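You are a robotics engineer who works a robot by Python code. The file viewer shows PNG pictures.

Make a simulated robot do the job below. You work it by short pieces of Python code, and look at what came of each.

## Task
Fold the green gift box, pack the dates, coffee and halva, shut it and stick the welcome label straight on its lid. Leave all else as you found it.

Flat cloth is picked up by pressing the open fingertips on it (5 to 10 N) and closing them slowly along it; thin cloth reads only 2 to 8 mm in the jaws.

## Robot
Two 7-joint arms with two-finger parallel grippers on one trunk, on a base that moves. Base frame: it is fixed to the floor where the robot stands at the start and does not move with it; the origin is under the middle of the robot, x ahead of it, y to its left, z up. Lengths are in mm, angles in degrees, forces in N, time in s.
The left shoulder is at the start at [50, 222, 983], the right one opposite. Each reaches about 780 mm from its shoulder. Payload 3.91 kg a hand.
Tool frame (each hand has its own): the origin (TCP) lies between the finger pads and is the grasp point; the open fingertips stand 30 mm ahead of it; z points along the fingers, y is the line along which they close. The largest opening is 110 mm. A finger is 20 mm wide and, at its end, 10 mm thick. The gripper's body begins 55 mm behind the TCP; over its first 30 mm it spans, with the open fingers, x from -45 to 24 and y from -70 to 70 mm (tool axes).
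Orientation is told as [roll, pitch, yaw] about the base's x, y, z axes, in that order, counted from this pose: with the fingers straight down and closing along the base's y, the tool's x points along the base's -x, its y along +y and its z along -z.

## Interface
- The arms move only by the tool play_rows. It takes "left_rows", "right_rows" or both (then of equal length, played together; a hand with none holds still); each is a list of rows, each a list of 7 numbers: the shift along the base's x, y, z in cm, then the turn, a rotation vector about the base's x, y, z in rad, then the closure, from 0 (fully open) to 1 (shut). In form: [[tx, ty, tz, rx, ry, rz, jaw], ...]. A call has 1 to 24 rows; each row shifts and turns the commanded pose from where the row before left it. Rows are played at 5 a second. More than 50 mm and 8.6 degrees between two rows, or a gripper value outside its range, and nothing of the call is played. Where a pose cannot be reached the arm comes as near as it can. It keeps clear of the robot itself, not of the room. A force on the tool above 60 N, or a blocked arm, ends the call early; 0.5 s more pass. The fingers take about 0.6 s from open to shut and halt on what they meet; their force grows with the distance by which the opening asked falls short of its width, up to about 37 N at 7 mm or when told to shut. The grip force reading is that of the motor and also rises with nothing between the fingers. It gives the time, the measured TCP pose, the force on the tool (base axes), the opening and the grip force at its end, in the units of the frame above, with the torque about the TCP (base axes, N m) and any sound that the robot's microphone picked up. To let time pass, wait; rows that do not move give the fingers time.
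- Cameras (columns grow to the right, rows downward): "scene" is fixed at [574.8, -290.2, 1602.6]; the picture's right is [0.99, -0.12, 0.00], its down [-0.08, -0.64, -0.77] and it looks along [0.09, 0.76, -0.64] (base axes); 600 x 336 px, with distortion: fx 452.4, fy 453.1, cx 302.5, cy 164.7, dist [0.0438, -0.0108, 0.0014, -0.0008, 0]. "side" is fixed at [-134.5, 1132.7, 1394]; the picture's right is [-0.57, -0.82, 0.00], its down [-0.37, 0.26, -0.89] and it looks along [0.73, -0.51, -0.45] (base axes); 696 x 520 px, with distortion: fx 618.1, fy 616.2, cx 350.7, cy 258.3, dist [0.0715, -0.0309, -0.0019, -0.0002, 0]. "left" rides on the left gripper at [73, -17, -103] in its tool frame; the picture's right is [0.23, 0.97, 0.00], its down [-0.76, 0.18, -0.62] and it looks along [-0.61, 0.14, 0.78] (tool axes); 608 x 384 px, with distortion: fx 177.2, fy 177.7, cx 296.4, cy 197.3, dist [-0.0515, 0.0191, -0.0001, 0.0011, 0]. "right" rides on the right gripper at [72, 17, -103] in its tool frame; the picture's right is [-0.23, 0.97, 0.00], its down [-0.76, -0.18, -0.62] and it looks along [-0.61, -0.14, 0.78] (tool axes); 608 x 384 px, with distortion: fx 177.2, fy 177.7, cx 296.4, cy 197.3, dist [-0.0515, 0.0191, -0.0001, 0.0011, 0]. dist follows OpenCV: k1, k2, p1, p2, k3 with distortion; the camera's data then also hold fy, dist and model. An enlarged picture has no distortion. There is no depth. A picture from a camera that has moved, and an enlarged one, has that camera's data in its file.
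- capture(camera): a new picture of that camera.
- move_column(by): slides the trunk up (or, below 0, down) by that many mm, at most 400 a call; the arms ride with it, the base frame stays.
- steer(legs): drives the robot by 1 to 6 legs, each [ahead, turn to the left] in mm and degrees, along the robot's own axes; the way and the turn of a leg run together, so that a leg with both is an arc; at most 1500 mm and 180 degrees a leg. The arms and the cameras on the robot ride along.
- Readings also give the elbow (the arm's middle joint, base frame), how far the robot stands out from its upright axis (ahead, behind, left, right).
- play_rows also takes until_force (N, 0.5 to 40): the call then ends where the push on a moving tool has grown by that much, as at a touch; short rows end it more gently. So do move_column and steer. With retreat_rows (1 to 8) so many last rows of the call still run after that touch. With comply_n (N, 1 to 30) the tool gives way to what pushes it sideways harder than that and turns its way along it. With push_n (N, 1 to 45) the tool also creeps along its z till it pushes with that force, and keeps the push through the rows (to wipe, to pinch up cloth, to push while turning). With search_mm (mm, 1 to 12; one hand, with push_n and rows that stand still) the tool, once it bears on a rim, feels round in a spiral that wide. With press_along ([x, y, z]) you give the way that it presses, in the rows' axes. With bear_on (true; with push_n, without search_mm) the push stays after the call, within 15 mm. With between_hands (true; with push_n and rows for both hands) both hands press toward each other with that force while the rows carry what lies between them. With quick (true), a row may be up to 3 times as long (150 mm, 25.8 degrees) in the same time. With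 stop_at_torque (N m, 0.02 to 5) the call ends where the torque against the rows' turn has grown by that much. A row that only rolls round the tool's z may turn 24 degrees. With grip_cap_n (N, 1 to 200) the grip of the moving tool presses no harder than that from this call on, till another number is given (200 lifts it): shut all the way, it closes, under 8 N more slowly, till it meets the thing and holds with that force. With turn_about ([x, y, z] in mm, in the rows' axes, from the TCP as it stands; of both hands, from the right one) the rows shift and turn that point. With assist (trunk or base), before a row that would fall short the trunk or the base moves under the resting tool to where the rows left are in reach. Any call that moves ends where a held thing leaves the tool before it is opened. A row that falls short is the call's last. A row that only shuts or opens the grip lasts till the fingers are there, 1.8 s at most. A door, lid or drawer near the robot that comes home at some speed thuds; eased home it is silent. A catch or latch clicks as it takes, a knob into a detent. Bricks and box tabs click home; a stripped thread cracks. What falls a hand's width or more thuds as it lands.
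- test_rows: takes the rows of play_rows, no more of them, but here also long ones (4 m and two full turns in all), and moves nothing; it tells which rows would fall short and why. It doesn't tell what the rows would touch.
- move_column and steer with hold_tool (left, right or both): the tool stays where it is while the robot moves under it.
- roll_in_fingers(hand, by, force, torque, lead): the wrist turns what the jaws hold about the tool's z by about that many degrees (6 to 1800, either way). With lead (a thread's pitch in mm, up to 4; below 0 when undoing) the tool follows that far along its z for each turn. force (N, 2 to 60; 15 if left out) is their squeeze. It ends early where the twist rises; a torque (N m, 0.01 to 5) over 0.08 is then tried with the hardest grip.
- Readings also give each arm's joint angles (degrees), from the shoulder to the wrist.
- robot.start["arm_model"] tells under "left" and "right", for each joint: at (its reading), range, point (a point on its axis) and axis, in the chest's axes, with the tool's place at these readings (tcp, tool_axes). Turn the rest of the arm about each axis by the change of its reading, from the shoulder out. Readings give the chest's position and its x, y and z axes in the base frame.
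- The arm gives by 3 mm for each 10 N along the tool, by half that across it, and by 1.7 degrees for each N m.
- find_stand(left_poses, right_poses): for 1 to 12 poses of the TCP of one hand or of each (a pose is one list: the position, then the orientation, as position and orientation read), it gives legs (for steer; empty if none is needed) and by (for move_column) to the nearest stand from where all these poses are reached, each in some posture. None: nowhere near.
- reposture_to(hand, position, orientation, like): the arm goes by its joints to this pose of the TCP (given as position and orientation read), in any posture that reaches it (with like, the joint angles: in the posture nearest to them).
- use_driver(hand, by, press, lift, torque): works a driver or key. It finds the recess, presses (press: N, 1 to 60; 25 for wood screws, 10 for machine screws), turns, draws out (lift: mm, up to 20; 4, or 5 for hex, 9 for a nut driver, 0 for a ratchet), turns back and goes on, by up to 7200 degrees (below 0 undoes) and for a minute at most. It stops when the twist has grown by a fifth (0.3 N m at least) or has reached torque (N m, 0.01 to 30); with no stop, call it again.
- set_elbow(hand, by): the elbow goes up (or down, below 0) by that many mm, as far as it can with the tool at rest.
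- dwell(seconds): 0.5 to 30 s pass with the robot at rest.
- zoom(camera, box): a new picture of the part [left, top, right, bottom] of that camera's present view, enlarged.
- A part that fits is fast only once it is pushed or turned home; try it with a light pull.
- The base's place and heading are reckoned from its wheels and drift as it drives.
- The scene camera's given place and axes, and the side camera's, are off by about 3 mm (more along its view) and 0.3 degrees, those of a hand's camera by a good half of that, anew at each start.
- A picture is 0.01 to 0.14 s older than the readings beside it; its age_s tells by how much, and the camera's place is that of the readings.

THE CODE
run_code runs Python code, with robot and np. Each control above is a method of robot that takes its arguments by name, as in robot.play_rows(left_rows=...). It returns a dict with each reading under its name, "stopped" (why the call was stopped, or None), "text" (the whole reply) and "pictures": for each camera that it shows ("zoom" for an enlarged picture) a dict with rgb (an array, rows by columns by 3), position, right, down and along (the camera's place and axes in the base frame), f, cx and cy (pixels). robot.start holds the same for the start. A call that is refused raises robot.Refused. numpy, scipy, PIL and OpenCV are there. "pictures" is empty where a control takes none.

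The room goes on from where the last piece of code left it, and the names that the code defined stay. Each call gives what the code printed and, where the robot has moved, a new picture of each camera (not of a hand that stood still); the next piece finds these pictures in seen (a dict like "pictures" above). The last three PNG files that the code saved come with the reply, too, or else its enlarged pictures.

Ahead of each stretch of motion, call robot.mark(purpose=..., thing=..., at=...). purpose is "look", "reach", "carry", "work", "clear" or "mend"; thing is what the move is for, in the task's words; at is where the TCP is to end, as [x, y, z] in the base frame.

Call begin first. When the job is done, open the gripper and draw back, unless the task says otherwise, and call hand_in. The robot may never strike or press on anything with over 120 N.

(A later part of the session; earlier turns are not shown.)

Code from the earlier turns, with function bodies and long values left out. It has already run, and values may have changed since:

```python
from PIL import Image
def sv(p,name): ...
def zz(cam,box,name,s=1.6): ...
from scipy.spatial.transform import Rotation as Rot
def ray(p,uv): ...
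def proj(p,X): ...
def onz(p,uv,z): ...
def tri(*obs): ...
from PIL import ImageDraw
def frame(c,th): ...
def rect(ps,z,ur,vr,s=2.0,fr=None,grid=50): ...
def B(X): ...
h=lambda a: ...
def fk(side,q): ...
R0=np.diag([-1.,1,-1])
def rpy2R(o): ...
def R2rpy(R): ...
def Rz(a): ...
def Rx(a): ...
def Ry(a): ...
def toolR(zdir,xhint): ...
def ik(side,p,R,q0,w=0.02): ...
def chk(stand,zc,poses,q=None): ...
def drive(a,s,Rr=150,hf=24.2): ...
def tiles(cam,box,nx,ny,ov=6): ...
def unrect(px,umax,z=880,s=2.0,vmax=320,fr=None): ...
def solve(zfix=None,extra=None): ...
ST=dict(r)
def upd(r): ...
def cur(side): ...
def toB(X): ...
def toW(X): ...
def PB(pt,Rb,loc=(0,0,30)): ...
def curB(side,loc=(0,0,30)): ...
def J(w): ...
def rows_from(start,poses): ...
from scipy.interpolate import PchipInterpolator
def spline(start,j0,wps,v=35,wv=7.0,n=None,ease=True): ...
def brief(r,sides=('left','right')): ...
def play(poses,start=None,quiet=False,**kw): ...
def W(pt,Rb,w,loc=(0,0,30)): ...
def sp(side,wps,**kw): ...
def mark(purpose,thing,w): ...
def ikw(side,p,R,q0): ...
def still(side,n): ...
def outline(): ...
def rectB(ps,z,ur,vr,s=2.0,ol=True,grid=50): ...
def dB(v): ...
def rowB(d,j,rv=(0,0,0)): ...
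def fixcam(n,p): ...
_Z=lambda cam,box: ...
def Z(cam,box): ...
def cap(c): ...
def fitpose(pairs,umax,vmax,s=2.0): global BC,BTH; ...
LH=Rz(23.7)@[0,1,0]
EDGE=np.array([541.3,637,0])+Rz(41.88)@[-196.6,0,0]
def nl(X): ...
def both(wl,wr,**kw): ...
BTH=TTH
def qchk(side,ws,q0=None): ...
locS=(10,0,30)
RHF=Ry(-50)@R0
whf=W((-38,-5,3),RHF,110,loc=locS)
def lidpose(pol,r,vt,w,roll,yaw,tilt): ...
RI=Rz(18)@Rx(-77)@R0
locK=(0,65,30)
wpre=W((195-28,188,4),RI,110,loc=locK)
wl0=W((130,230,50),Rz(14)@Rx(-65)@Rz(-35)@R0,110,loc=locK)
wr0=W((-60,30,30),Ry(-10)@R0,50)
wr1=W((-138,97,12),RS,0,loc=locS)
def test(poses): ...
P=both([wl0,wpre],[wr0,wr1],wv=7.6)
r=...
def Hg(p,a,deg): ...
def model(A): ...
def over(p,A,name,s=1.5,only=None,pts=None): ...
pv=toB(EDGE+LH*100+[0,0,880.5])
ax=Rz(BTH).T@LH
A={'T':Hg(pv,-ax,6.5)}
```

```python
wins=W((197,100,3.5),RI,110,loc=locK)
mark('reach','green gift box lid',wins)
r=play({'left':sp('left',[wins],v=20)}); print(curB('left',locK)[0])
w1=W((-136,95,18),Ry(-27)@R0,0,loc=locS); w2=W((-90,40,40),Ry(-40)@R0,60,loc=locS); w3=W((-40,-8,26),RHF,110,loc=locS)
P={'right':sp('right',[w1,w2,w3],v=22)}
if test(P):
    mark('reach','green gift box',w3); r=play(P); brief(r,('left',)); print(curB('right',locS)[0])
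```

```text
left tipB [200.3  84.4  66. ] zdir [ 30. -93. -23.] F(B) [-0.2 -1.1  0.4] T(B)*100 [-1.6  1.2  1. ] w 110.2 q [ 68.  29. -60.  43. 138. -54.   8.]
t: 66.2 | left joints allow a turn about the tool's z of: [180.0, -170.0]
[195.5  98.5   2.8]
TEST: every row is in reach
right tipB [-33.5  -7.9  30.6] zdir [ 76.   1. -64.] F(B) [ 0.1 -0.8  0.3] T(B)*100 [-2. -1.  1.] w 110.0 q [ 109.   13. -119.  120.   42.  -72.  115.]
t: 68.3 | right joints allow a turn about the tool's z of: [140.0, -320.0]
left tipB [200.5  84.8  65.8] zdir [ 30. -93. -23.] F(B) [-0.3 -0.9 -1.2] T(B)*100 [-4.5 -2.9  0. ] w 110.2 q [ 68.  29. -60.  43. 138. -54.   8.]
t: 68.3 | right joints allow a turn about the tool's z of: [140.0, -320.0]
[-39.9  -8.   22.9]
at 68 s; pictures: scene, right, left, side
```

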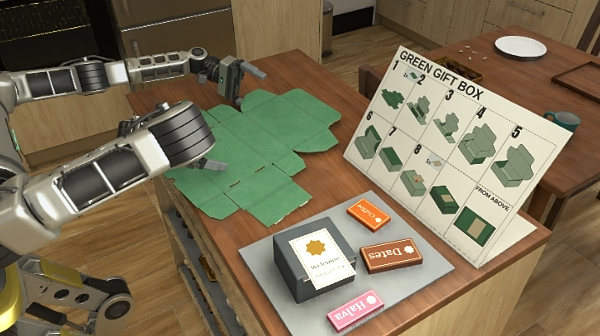

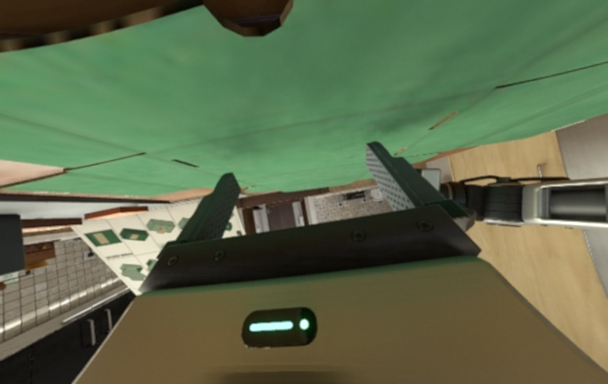

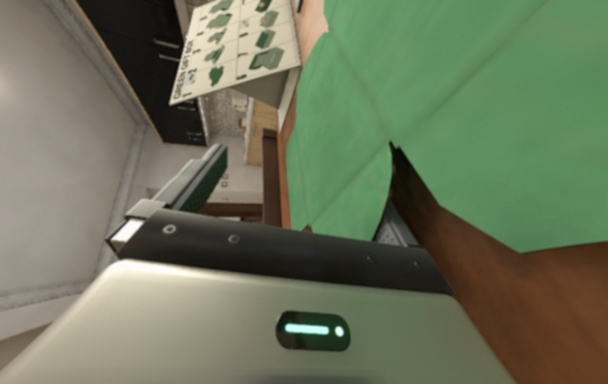

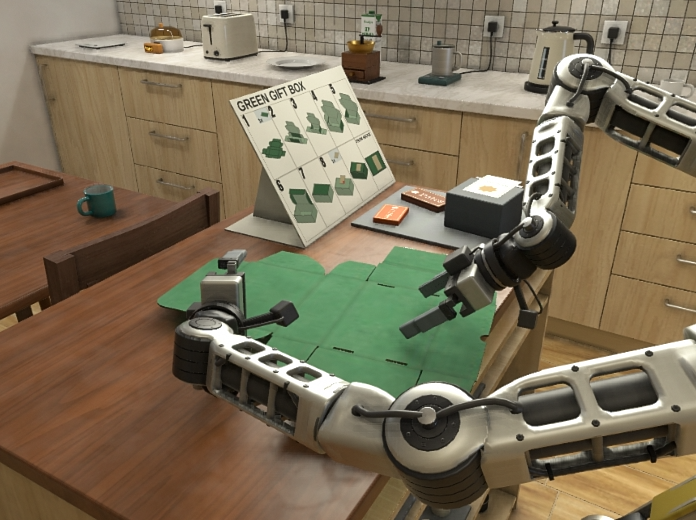

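```python
mark('work','green gift box',whf)
r=upd(robot.play_rows(right_rows=[rowB((1,0,-5),0),rowB((0.5,0,-5),0),rowB((0,0,-4),0),rowB((0,0,-3),0)]+still('right',4),push_n=24,press_along=[0,0,-1],bear_on=True)); brief(r); print(curB('right',locS)[0])
A={'b':10}
over(Z('scene',[150,60,370,230]),A,'b.png',2); over(Z('side',[140,220,520,460]),A,'c.png',1.5)
```

```text
left tipB [200.4  84.9  66.6] zdir [ 30. -93. -23.] F(B) [-0.6 -1.  -2.9] T(B)*100 [-8.5 -5.   3. ] w 110.2 q [ 67.  29. -60.  43. 138. -54.   8.]
right tipB [-29.8  -4.7   9.1] zdir [ 79.   0. -61.] F(B) [ 1.  -0.8 22.2] T(B)*100 [ -7.3 -37.8   0. ] w 110.0 q [ 105.   12. -121.  119.   35.  -74.  117.]
t: 70.1 | left_mean force: [-0.25, -0.57, -2.2] | right_mean force: [0.17, -0.36, 24.83] | right_still pressing with: 24 | right joints allow a turn about the tool's z of: [140.0, -320.0]
[-36.   -4.8   1.2]
at 70 s; pictures: scene, right, side, b.png, c.png
```

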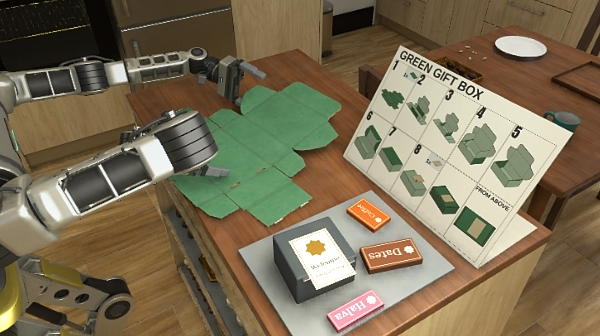

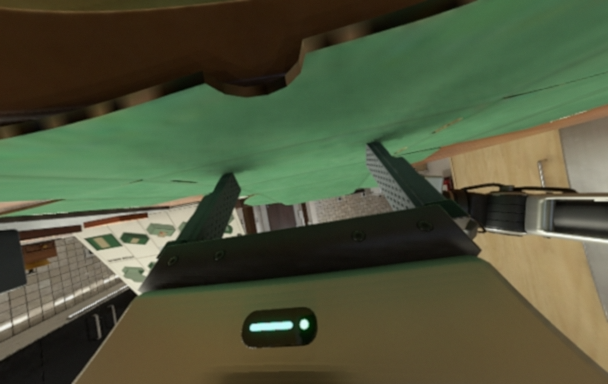

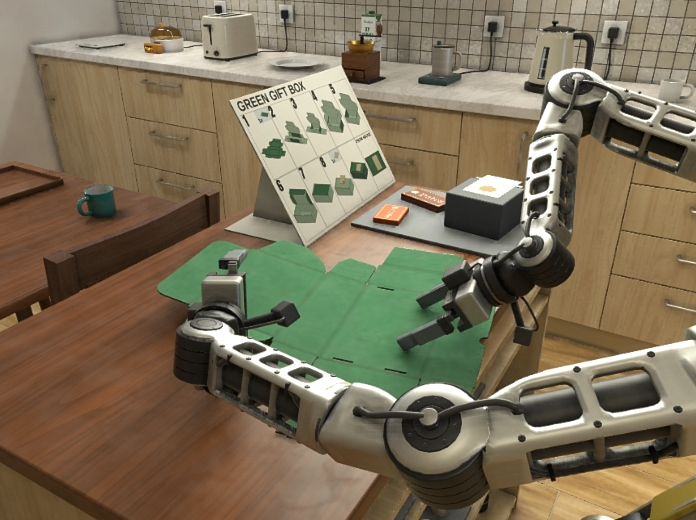

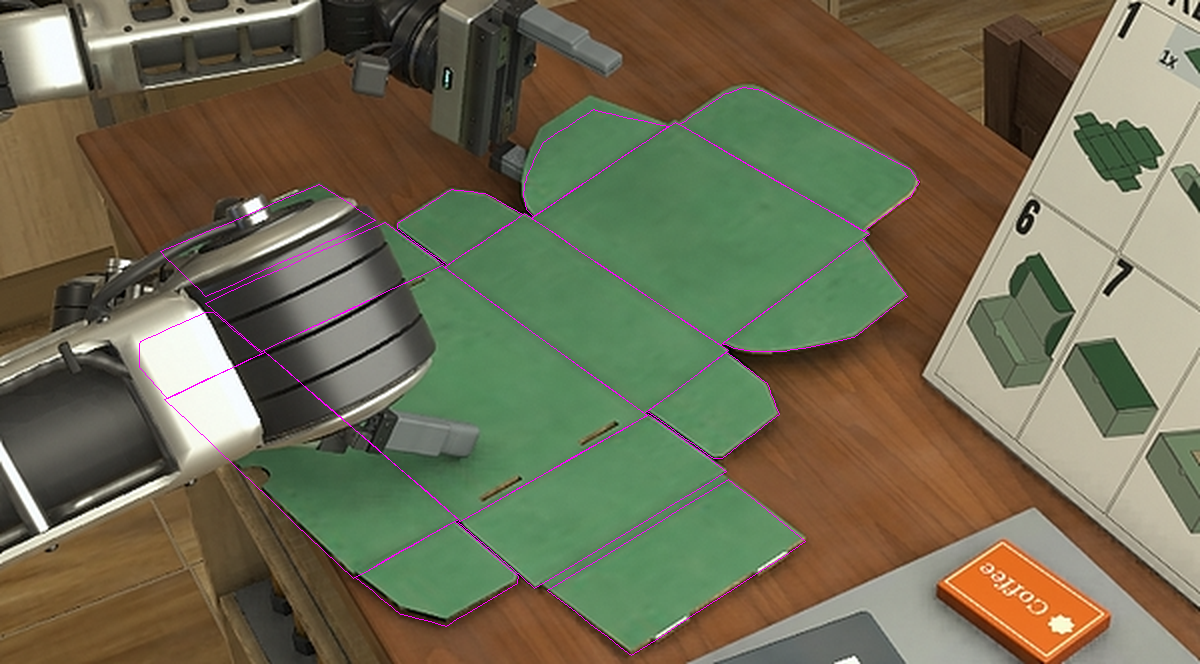

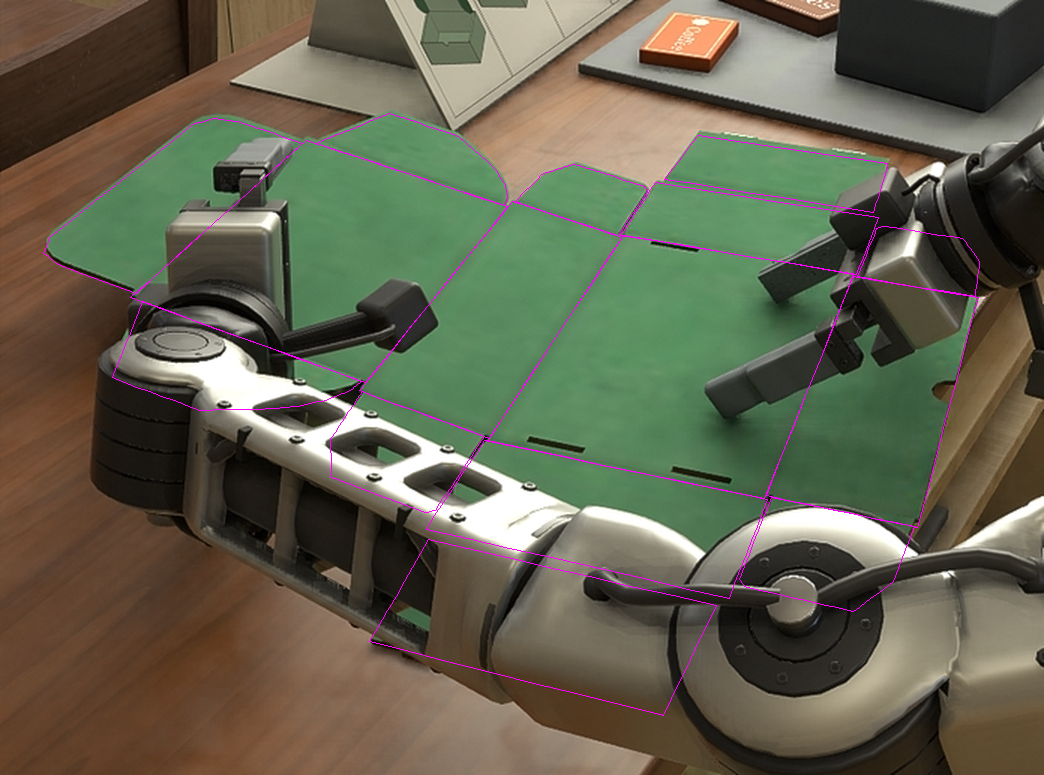

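```python
KP=[7,25,55,85,118,135]
def lidat(pol):
    f=lambda a: float(PchipInterpolator(KP,a)(pol))
    return lidpose(pol,f([124,123,120,118,115,115]),f([98,100,100,100,100,100]),f([110,100,75,58,50,50]),f([0,22,52,82,108,120]),f([18,12,-3,-18,-22,-22]),f([-77,-90,-92,-92,-92,-92]))
print(curB('left',(0,55,30))[0])
ps=[lidat(a) for a in [9,12,16,20,25,31,37,43,49,55,61,67,73,79,85,91,97,103,108,113,116,118,118,118]]
rr=np.array(rows_from(cur('left'),ps)); print(np.linalg.norm(rr[:,:3],axis=1).max(),np.linalg.norm(rr[:,3:6],axis=1).max())
if test({'left':ps}):
    mark('work','green gift box back wall',ps[-1]); r=play({'left':ps}); brief(r,('right',))
    print(Rz(BTH).T@np.array(r.get('left_mean force',[0,0,0])))
    A={'b':120}
    over(Z('scene',[130,20,370,230]),A,'b.png',2); over(Z('side',[200,120,560,460]),A,'c.png',1.5)
```

```text
[196.5  96.8  13. ]
1.2588540152069336 0.12532591643426458
TEST: every row is in reach
left tipB [ -6.7 101.6  96. ] zdir [  9. -93. -36.] F(B) [ 0.8 -0.1  1.3] T(B)*100 [-2.4 -6.9 -2. ] w 50.9 q [ 42.  53. -37. 104. 115. -55. -69.]
t: 75.1 | left_mean force: [0.54, 0.82, 1.03] | right_mean force: [0.32, 0.06, 23.39] | right_still pressing with: 24 | left joints allow a turn about the tool's z of: [110.0, -270.0]
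right tipB [-29.6  -5.6   9.8] zdir [ 79.   1. -61.] F(B) [-0.  -0.2 23.8] T(B)*100 [-11.5 -38.5   2. ] w 110.0 q [ 105.   12. -121.  119.   35.  -74.  117.]
t: 75.1 | left_mean force: [0.54, 0.82, 1.03] | right_mean force: [0.32, 0.06, 23.39] | right_still pressing with: 24 | left joints allow a turn about the tool's z of: [110.0, -270.0]
[0.9 0.4 1. ]
at 75 s; pictures: scene, left, side, b.png, c.png
```

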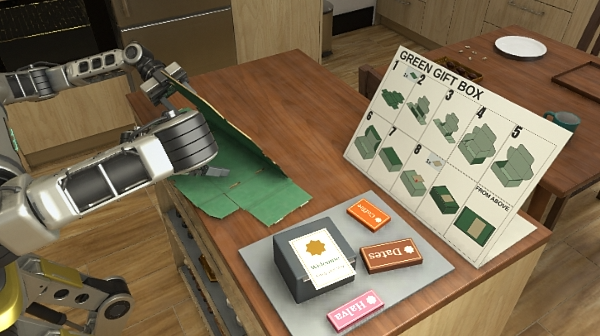

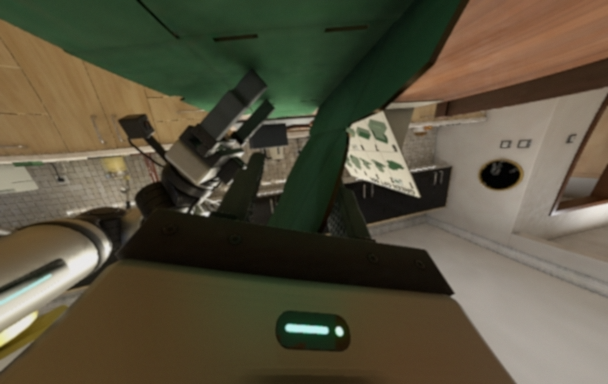

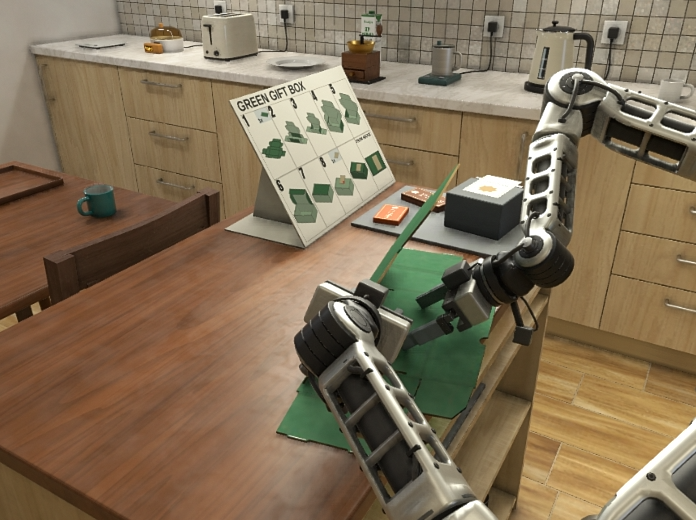

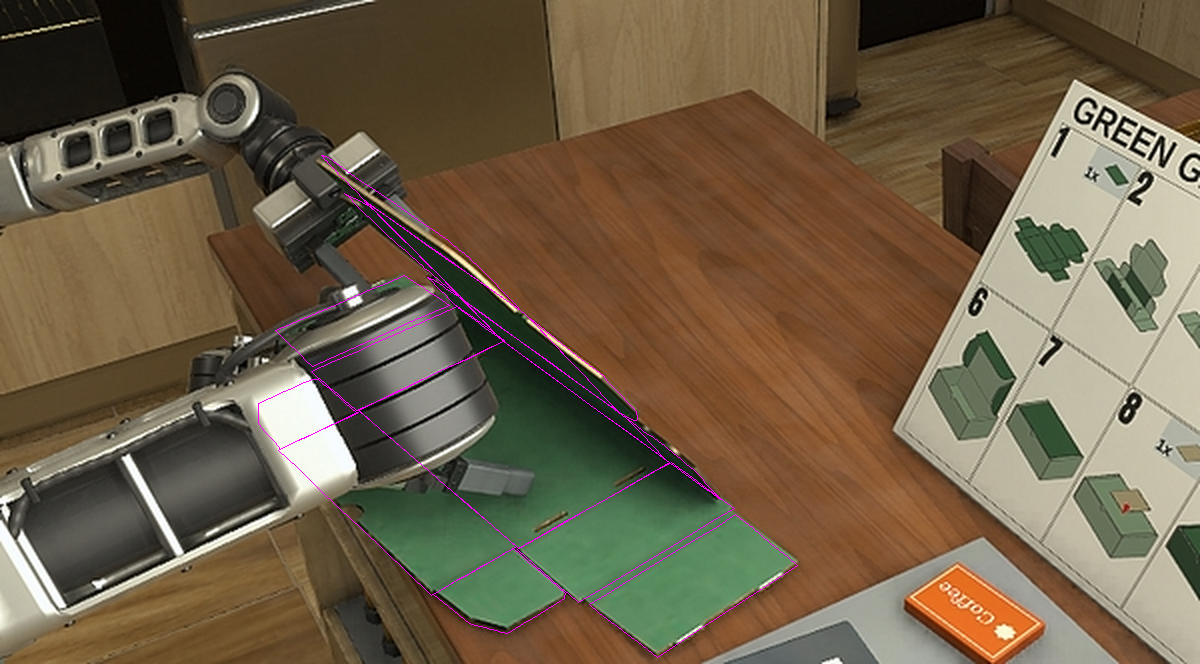

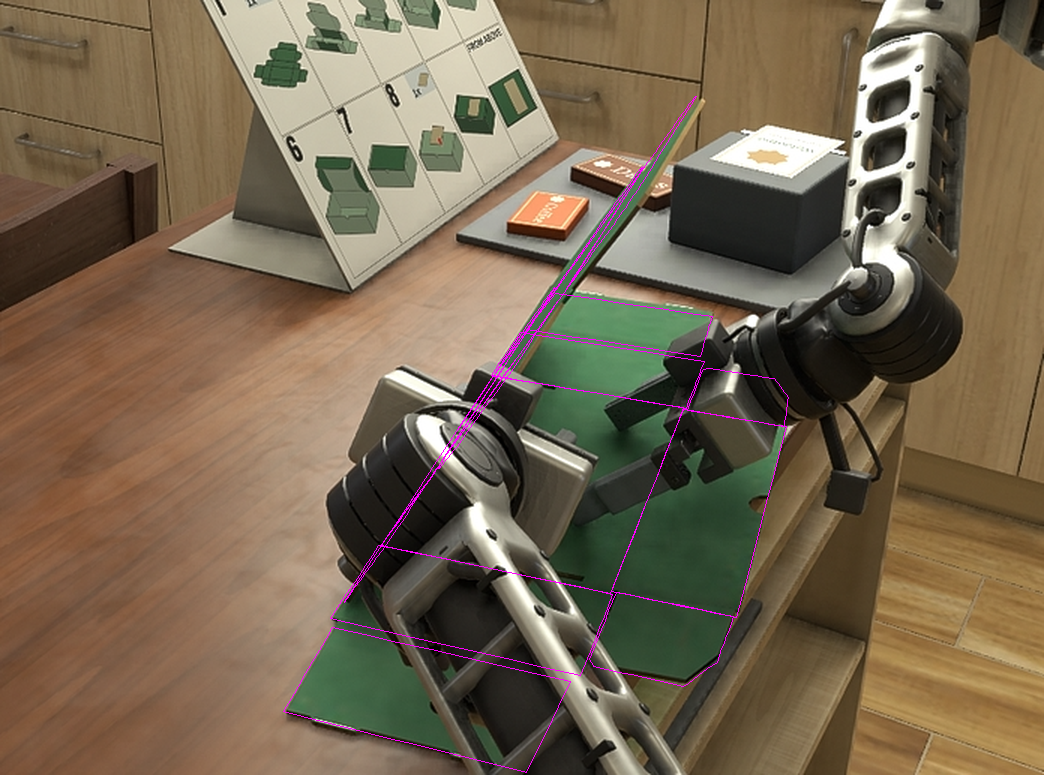

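```python
ps=[lidat(a) for a in [115,110,103,96,89,84,82]]
ps=[lidpose(a,116,100,w,a-6,-20,-92) for a,w in zip([115,110,103,96,89,84,82],[52,56,62,68,72,75,75])]
mark('work','green gift box back wall',ps[-1]); r=play({'left':ps+[ps[-1]]*2})
print(Rz(BTH).T@np.array(r.get('left_mean force',[0,0,0])))
A={'b':95}
over(Z('scene',[130,0,370,230]),A,'b.png',2); over(Z('side',[200,100,560,460]),A,'c.png',1.5)
```

```text
left tipB [ 52.  100.9 125.8] zdir [-12. -94. -32.] F(B) [ 0.7  0.3 -0.2] T(B)*100 [ 0.1 -5.  -1. ] w 75.5 q [ 59.  40. -42.  73. 124. -77. -52.]
t: 77.6 | left_mean force: [0.88, 0.23, -0.27] | right_mean force: [-0.22, -0.01, 23.59] | right_still pressing with: 24 | left joints allow a turn about the tool's z of: [120.0, -240.0]
[ 0.8 -0.3 -0.3]
at 78 s; pictures: scene, left, side, b.png, c.png
```

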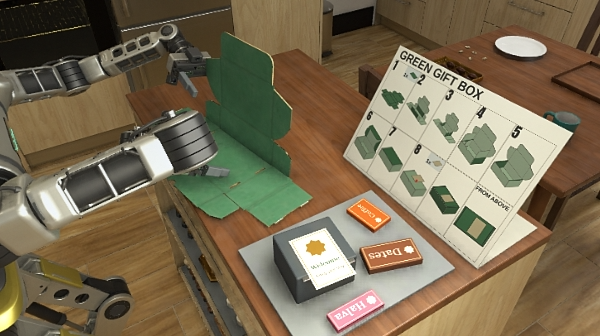

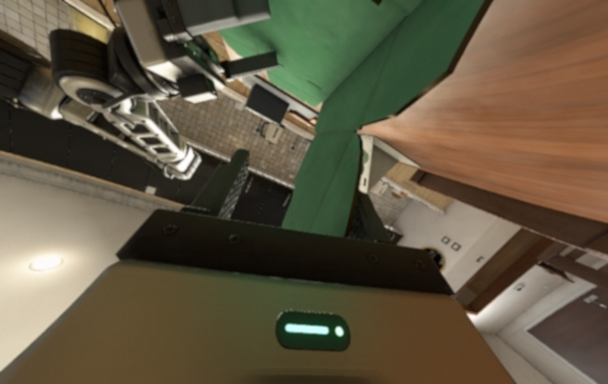

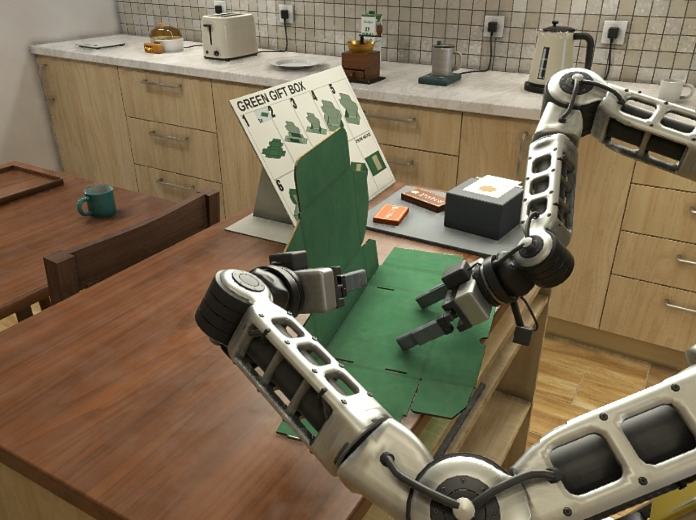

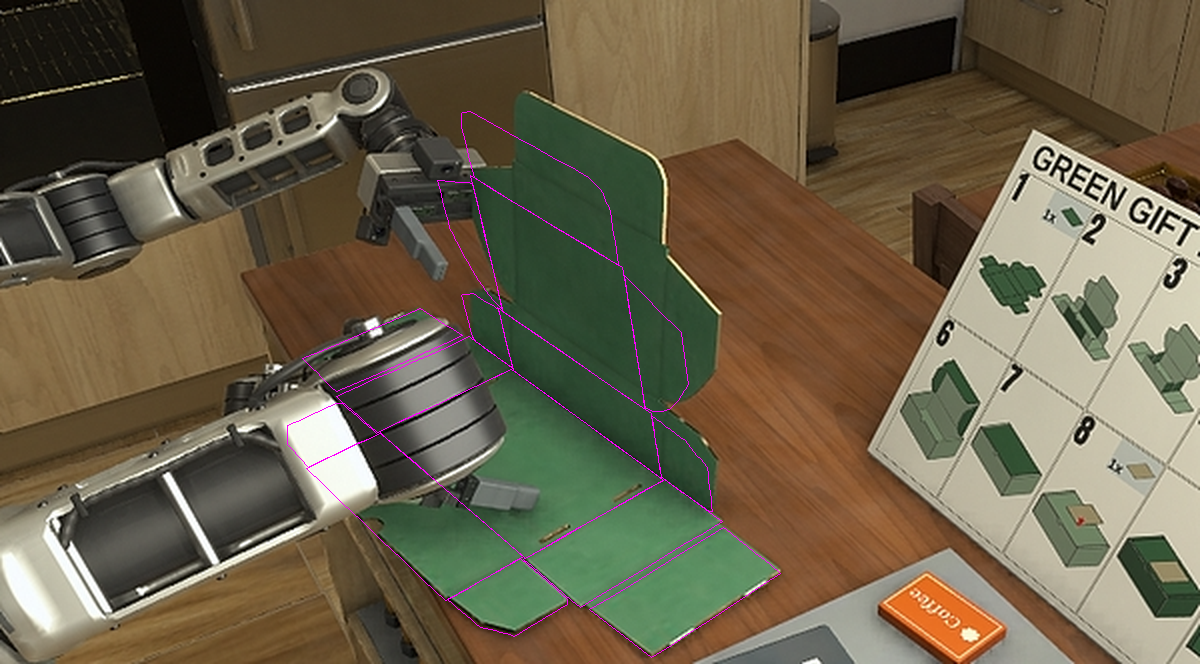

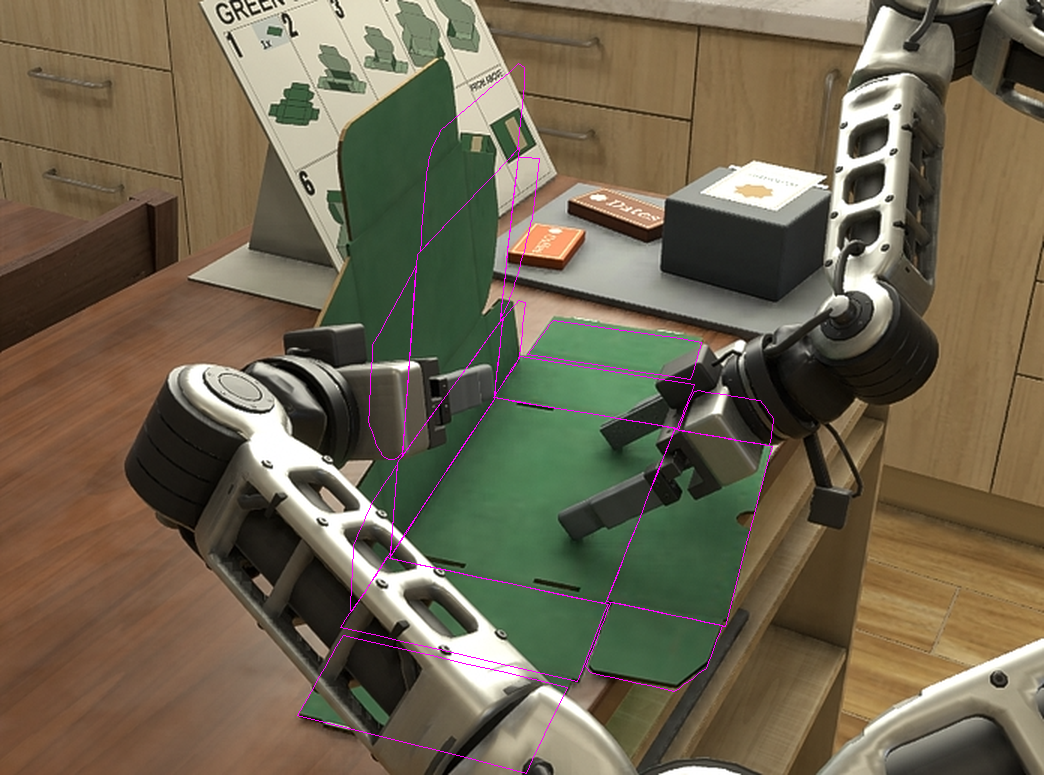

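```python
r=upd(robot.dwell(seconds=1.5)); print(r['text'])
ps=[lidpose(a,116,100,w,a-4,y,-92) for a,w,y in zip([78,73,68,63,60],[78,82,85,85,85],[-18,-15,-12,-9,-7])]
mark('work','green gift box back wall',ps[-1]); r=play({'left':ps+[ps[-1]]*6})
print(Rz(BTH).T@np.array(r.get('left_mean force',[0,0,0])))
A={'b':62}
over(Z('scene',[130,0,370,230]),A,'b.png',2); over(Z('side',[200,100,560,460]),A,'c.png',1.5)
```

```text
t: 79.1
left_position: [454.8, 757.7, 1015.7]
left_orientation: [-38.3, -65.9, -20.7]
left_contact_force: [0.5, 1.2, -1.0]
left_mean force: [0.5, 0.56, 0.02]
left_ft_torque: [0.0, 0.0, 0.06]
left_width: 75.5
left_grip_force: 0.4
left_joint angles: [59.3, 39.8, -41.8, 72.9, 124.3, -77.3, -51.5]
left_elbow: [98.2, 860.9, 999.3]
right_position: [444.5, 584.8, 908.7]
right_orientation: [0.0, -52.0, 36.0]
right_contact_force: [-0.2, 0.2, 24.2]
right_mean force: [0.09, -0.11, 23.73]
right_still pressing with: 24
right_ft_torque: [0.16, -0.38, 0.0]
right_width: 110.0
right_grip_force: 0.0
right_joint angles: [104.8, 12.2, -121.4, 118.9, 34.7, -73.6, 117.3]
right_elbow: [465.0, 296.9, 1175.1]
trunk travel left (down, up): [-351.0, 132.0]
robot x, y, heading: [42.1, 383.1, 26.5]
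stands out: [595.0, 293.0, 474.0, 336.0]
chest position: [42.1, 382.6, 1110.2]
chest axes: [[0.8948, 0.4465, 0.0018], [-0.4465, 0.8948, 0.0], [-0.0016, -0.0008, 1.0]]
stops so far: 1
left tipB [ 94.7 100.6 126.2] zdir [-10. -99.  -8.] F(B) [ 0.1  0.2 -0.2] T(B)*100 [ 3.  -0.9 -1. ] w 84.4 q [ 60.  32. -39.  53. 133. -81. -46.]
t: 81.4 | left_mean force: [0.18, 0.15, -0.37] | right_mean force: [-0.13, -0.21, 23.57] | right_still pressing with: 24 | left joints allow a turn about the tool's z of: [130.0, -230.0]
[ 0.2  0.  -0.4]
at 81 s; pictures: scene, left, side, b.png, c.png
```

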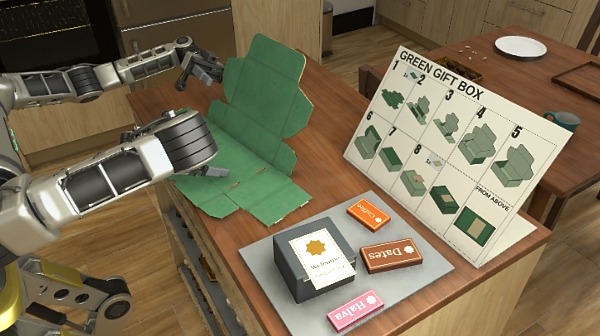

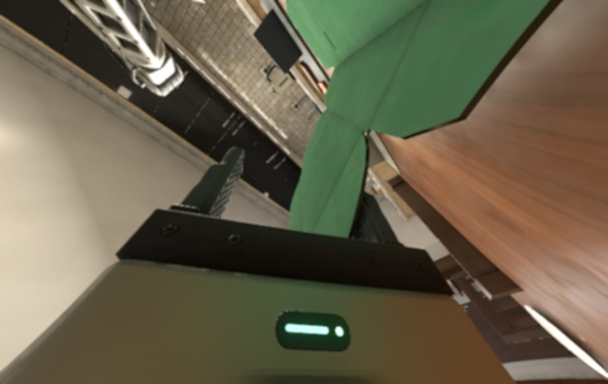

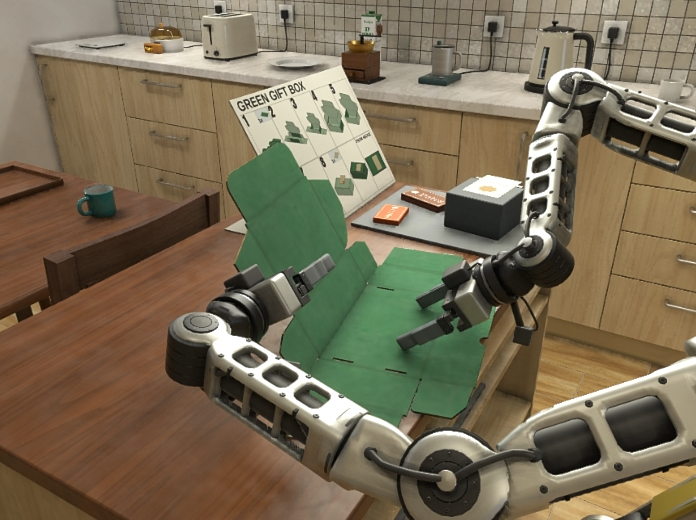

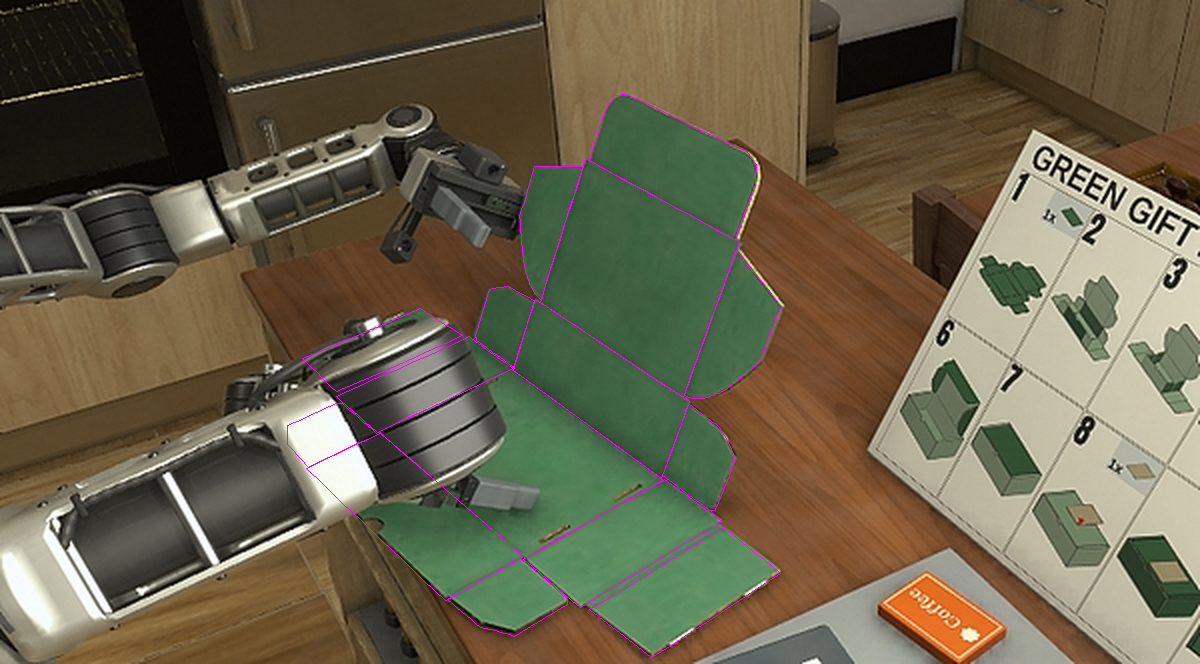

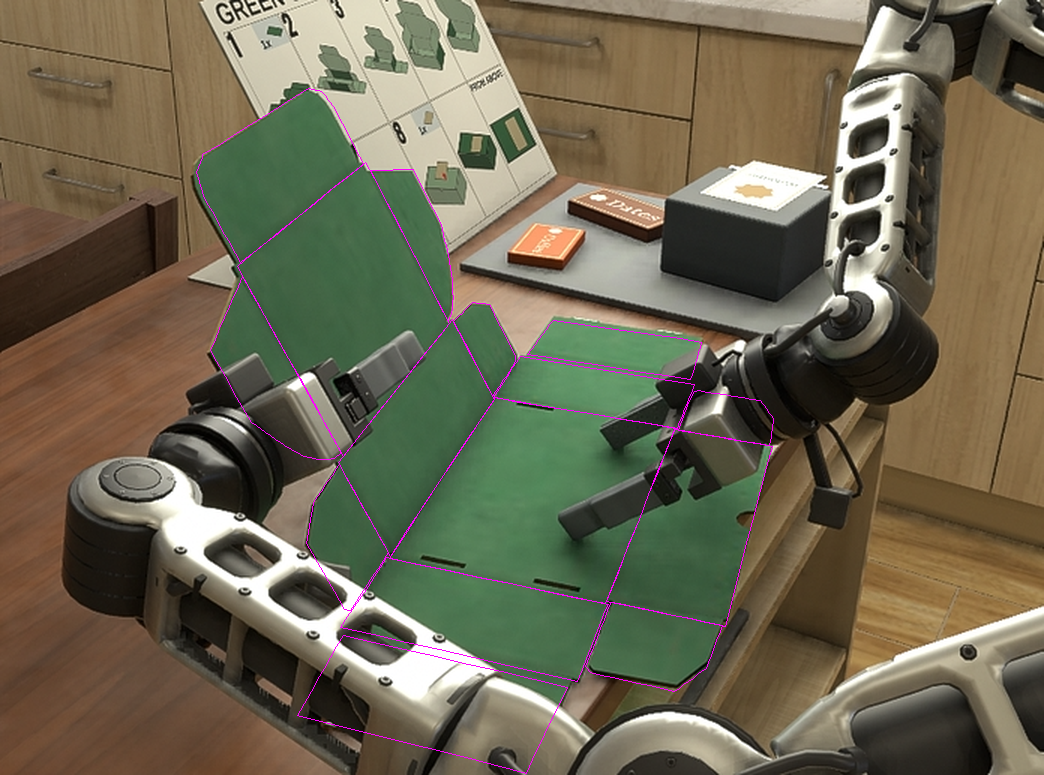

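```python
KQ=[60,90,128,153,175]
def lid2(pol,w=None):
    f=lambda a: float(PchipInterpolator(KQ,a)(pol))
    return lidpose(pol,f([116,140,168,172,175]),f([100,104,108,108,108]),w or f([85,58,36,34,34]),f([56,86,124,150,170]),f([-7,-16,-14,-10,-8]),f([-92,-94,-100,-106,-106]))
ps1=[lid2(a) for a in [62,66,72,78,85,92,99,106,113,119,124,127,128]]
qchk('left',[ps1[6],ps1[-1],lid2(140),lid2(153)])
w=lid2(153)
for loc in [(24,-70,-55),(24,70,-55),(-24,-70,-55),(90,-35,-95),(0,-27,30)]: print(loc,toB(w[0]+w[1]@np.array(loc)))
wr=[W((-46,-15,16),RHF,100,loc=locS),W((-65,-120,28),RHF,60,loc=locS),W((-70,-252,48),Ry(-42)@R0,30,loc=locS)]
Pr=sp('right',wr,v=36)
test({'left':ps1}); test({'right':Pr})
```

```text
[ 51.  44. -32.  87. 122. -73. -62.] 0.0 elbowB [-202.  442.  103.]
[ 33.  51. -22. 108. 117. -64. -84.] 0.0 elbowB [-259.  479.   78.]
[ 25.  52. -19. 114. 115. -63. -97.] 0.0 elbowB [-282.  486.   66.]
[  15.   51.  -15.  117.  112.  -61. -112.] 0.0 elbowB [-310.  490.   52.]
(24, -70, -55) [-107.1  216.2   24.8]
(24, 70, -55) [-34.  178.2 138. ]
(-24, -70, -55) [-148.   207.9   48.4]
(90, -35, -95) [-32.8 256.1  33.5]
(0, -27, 30) [-104.5  119.9   44. ]
TEST: every row is in reach
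TEST: every row is in reach
at 81 s; pictures: scene, side
```

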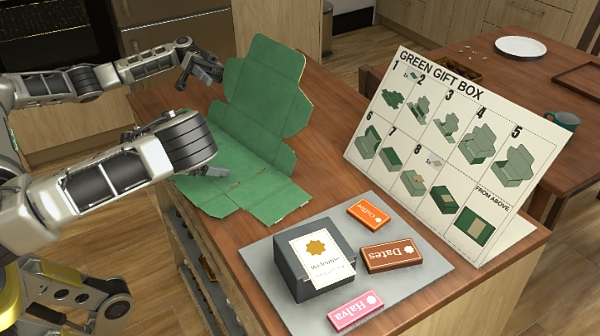

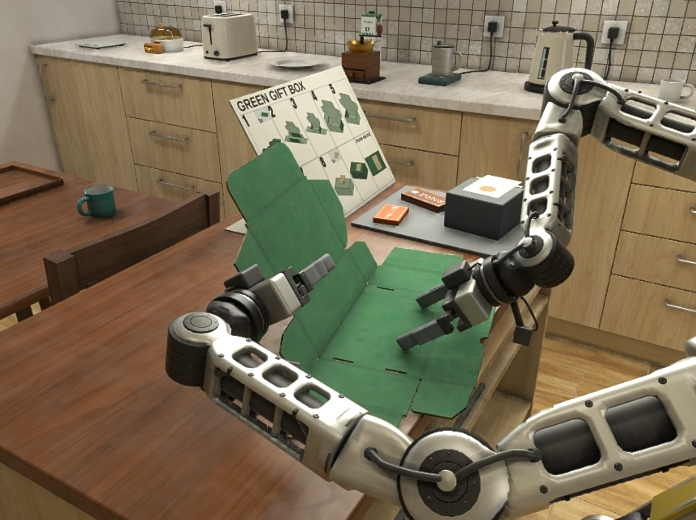

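```python
def lid2(pol,w=None):
    f=lambda a: float(PchipInterpolator(KQ,a)(pol)); a=np.radians(pol); r_=f([116,145,174,178,178])
    w=f([85,50,3,3,3]) if w is None else w
    Rb=Ry(-f([56,88,128,153,175]))@Rz(f([-7,-16,-18,-20,-20]))@Rx(f([-92,-92,-94,-95,-95]))@R0
    return W((71.7+r_*np.cos(a),f([100,104,110,110,110]),1.5+r_*np.sin(a)),Rb,w,loc=(0,max(w/2-1.5,0),30))
w=lid2(153)
for loc in [(24,-70,-55),(24,70,-55),(-24,-70,-55),(92,-35,-95),(92,-35,-115)]: print(loc,toB(w[0]+w[1]@np.array(loc)))
ps1=[lid2(a) for a in [62,66,72,78,85,92,99,106,113,119,124,127,128]]
ps1[-1]=(ps1[-1][0],ps1[-1][1],1.0)
mark('work','green gift box back wall',ps1[-1]); r=play({'left':ps1+[ps1[-1]]},grip_cap_n=12); print(ST['left_grip_force'])
A={'b':128}
over(Z('scene',[130,20,370,230]),A,'b.png',2); over(Z('side',[200,120,560,460]),A,'c.png',1.5)
```

```text
(24, -70, -55) [-122.8  203.5   30.6]
(24, 70, -55) [-55.7 192.  153. ]
(-24, -70, -55) [-163.   187.1   51.1]
(92, -35, -95) [-59.6 261.3  41.5]
(92, -35, -115) [-64.9 280.1  46.2]
left tipB [-34.6 111.  138.2] zdir [ 14. -95. -28.] F(B) [ 0.9 -0.9  1.2] T(B)*100 [-4.5 -2.9  2. ] w 40.9 q [ 36.  58. -28. 114. 116. -51. -83.]
t: 84.7 | right_still pressing with: 24 | left joints allow a turn about the tool's z of: [90.0, -290.0]
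0.7
at 86 s; pictures: scene, left, side, b.png, c.png
```

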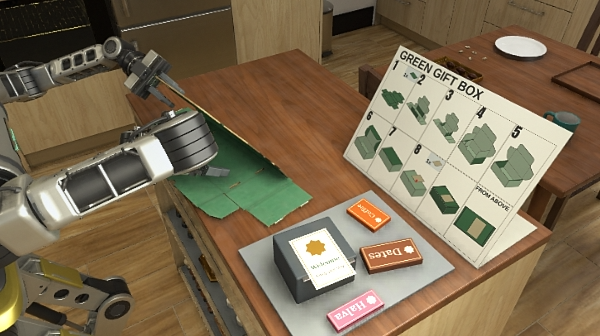

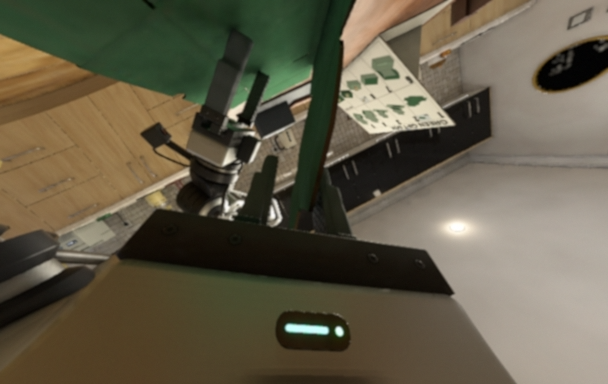

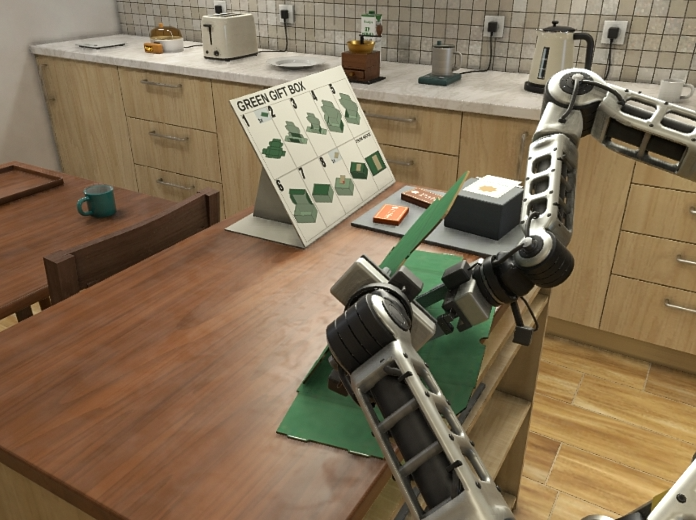

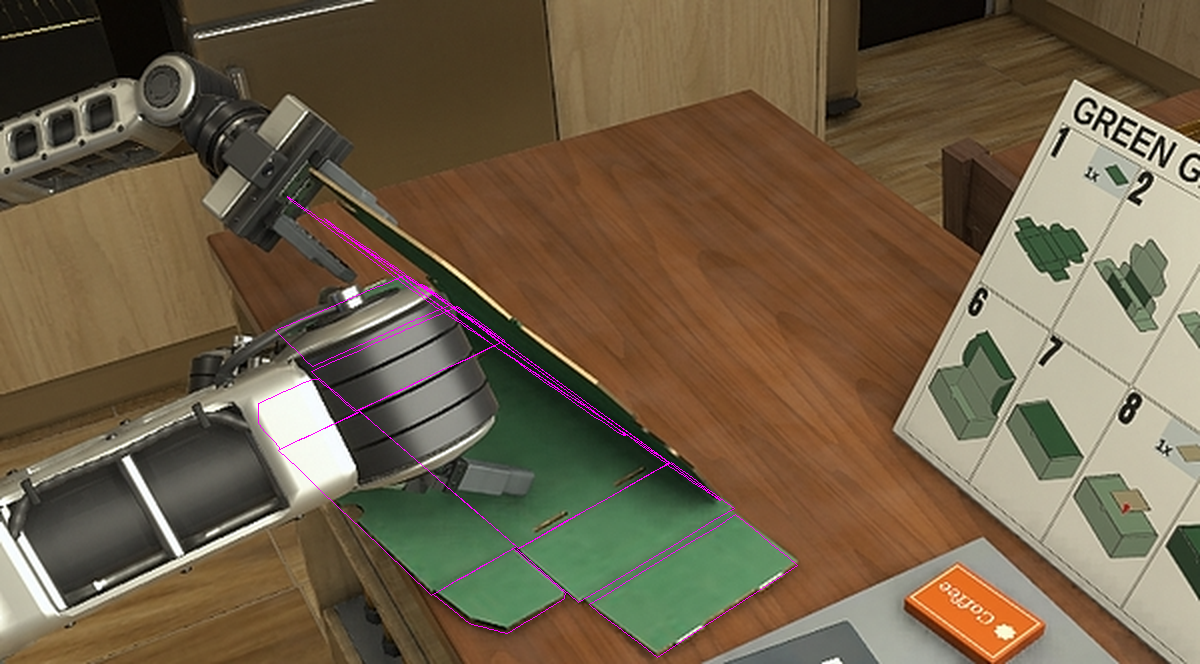

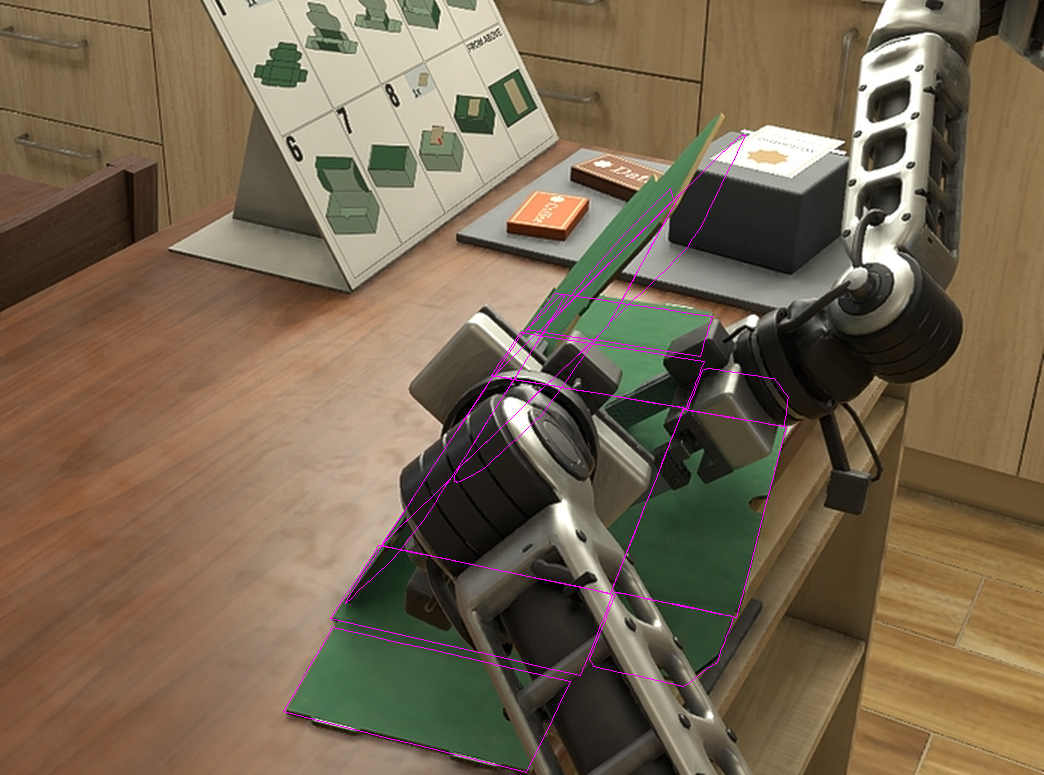

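```python
r=upd(robot.play_rows(left_rows=[[0.,0,0,0,0,0,1.0]]*2,grip_cap_n=20)); brief(r); print(ST['left_grip_force'])
```

```text
left tipB [-34.1 111.2 138.2] zdir [ 14. -95. -28.] F(B) [ 0.9 -1.   1.4] T(B)*100 [ -1.4 -26.    5. ] w 2.5 q [ 35.  58. -27. 114. 116. -51. -83.]
right tipB [-29.8  -5.6   9.8] zdir [ 79.   1. -61.] F(B) [ 0.4  0.7 24. ] T(B)*100 [ -9.8 -44.6   2. ] w 110.0 q [ 105.   12. -121.  119.   35.  -74.  117.]
t: 87.9 | left_mean force: [1.22, 0.6, 1.57] | right_mean force: [0.3, 0.24, 23.7] | right_still pressing with: 24 | left joints allow a turn about the tool's z of: [90.0, -290.0]
18.7
at 88 s; pictures: scene, left, side
```

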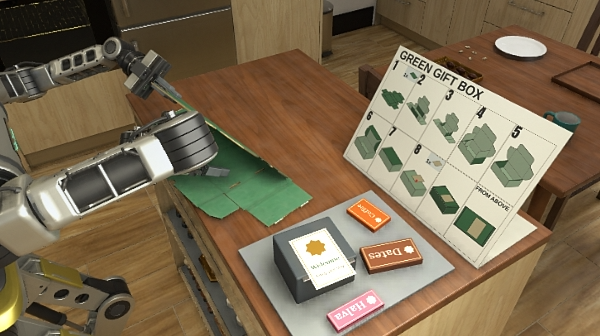

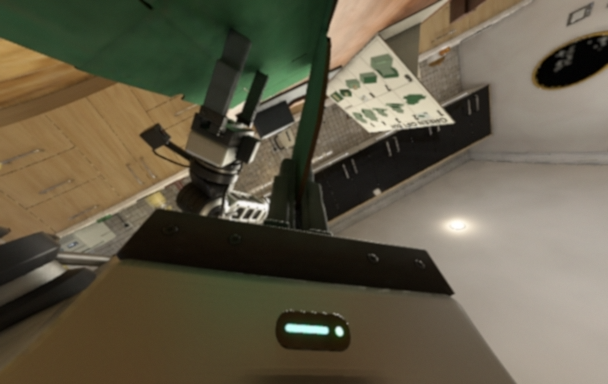

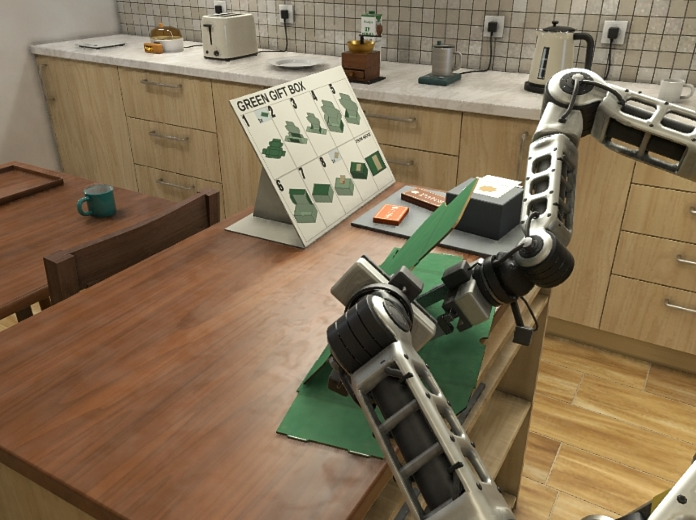

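```python
Pr=sp('right',wr,v=36)
mark('clear','green gift box',wr[-1]); r=play({'right':Pr}); brief(r,('left',))
over(Z('scene',[130,20,370,230]),{'b':128},'a.png',2)
ps2=[(lambda w:(w[0],w[1],1.0))(lid2(a)) for a in [130,134,139,144,148,151,153,153,153,153,153]]
mark('work','green gift box back wall',ps2[-1]); r=play({'left':ps2})
A={'b':153}
over(Z('scene',[130,60,370,230]),A,'b.png',2); over(Z('side',[240,160,600,460]),A,'c.png',1.5)
```

```text
right tipB [ -65.4 -255.1   43.7] zdir [ 64.  -0. -76.] F(B) [-0.8  0.6  0.6] T(B)*100 [-1.4 -0.2  1. ] w 29.9 q [ 114.   69. -121.  128.   55.  -55.   63.]
t: 90.3 | right joints allow a turn about the tool's z of: [110.0, -240.0]
left tipB [-35.4 110.7 138.7] zdir [ 14. -95. -28.] F(B) [-1.3  1.1  4.8] T(B)*100 [-11.4 -17.7   3. ] w 2.6 q [ 35.  59. -28. 114. 117. -50. -84.]
t: 90.3 | right joints allow a turn about the tool's z of: [110.0, -240.0]
left tipB [-85.2 109.2  84.2] zdir [ 27. -94. -23.] F(B) [ 0.9 -2.2  7.3] T(B)*100 [-32.  -53.4  10. ] w 4.1 q [   9.   64.  -20.  129.  109.  -30. -110.]
t: 92.5 | left_mean force: [2.09, -0.04, 6.68] | right_mean force: [-0.22, 0.68, -0.26] | left joints allow a turn about the tool's z of: [70.0, -320.0]
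at 93 s; pictures: scene, right, left, side, a.png, b.png, c.png
```

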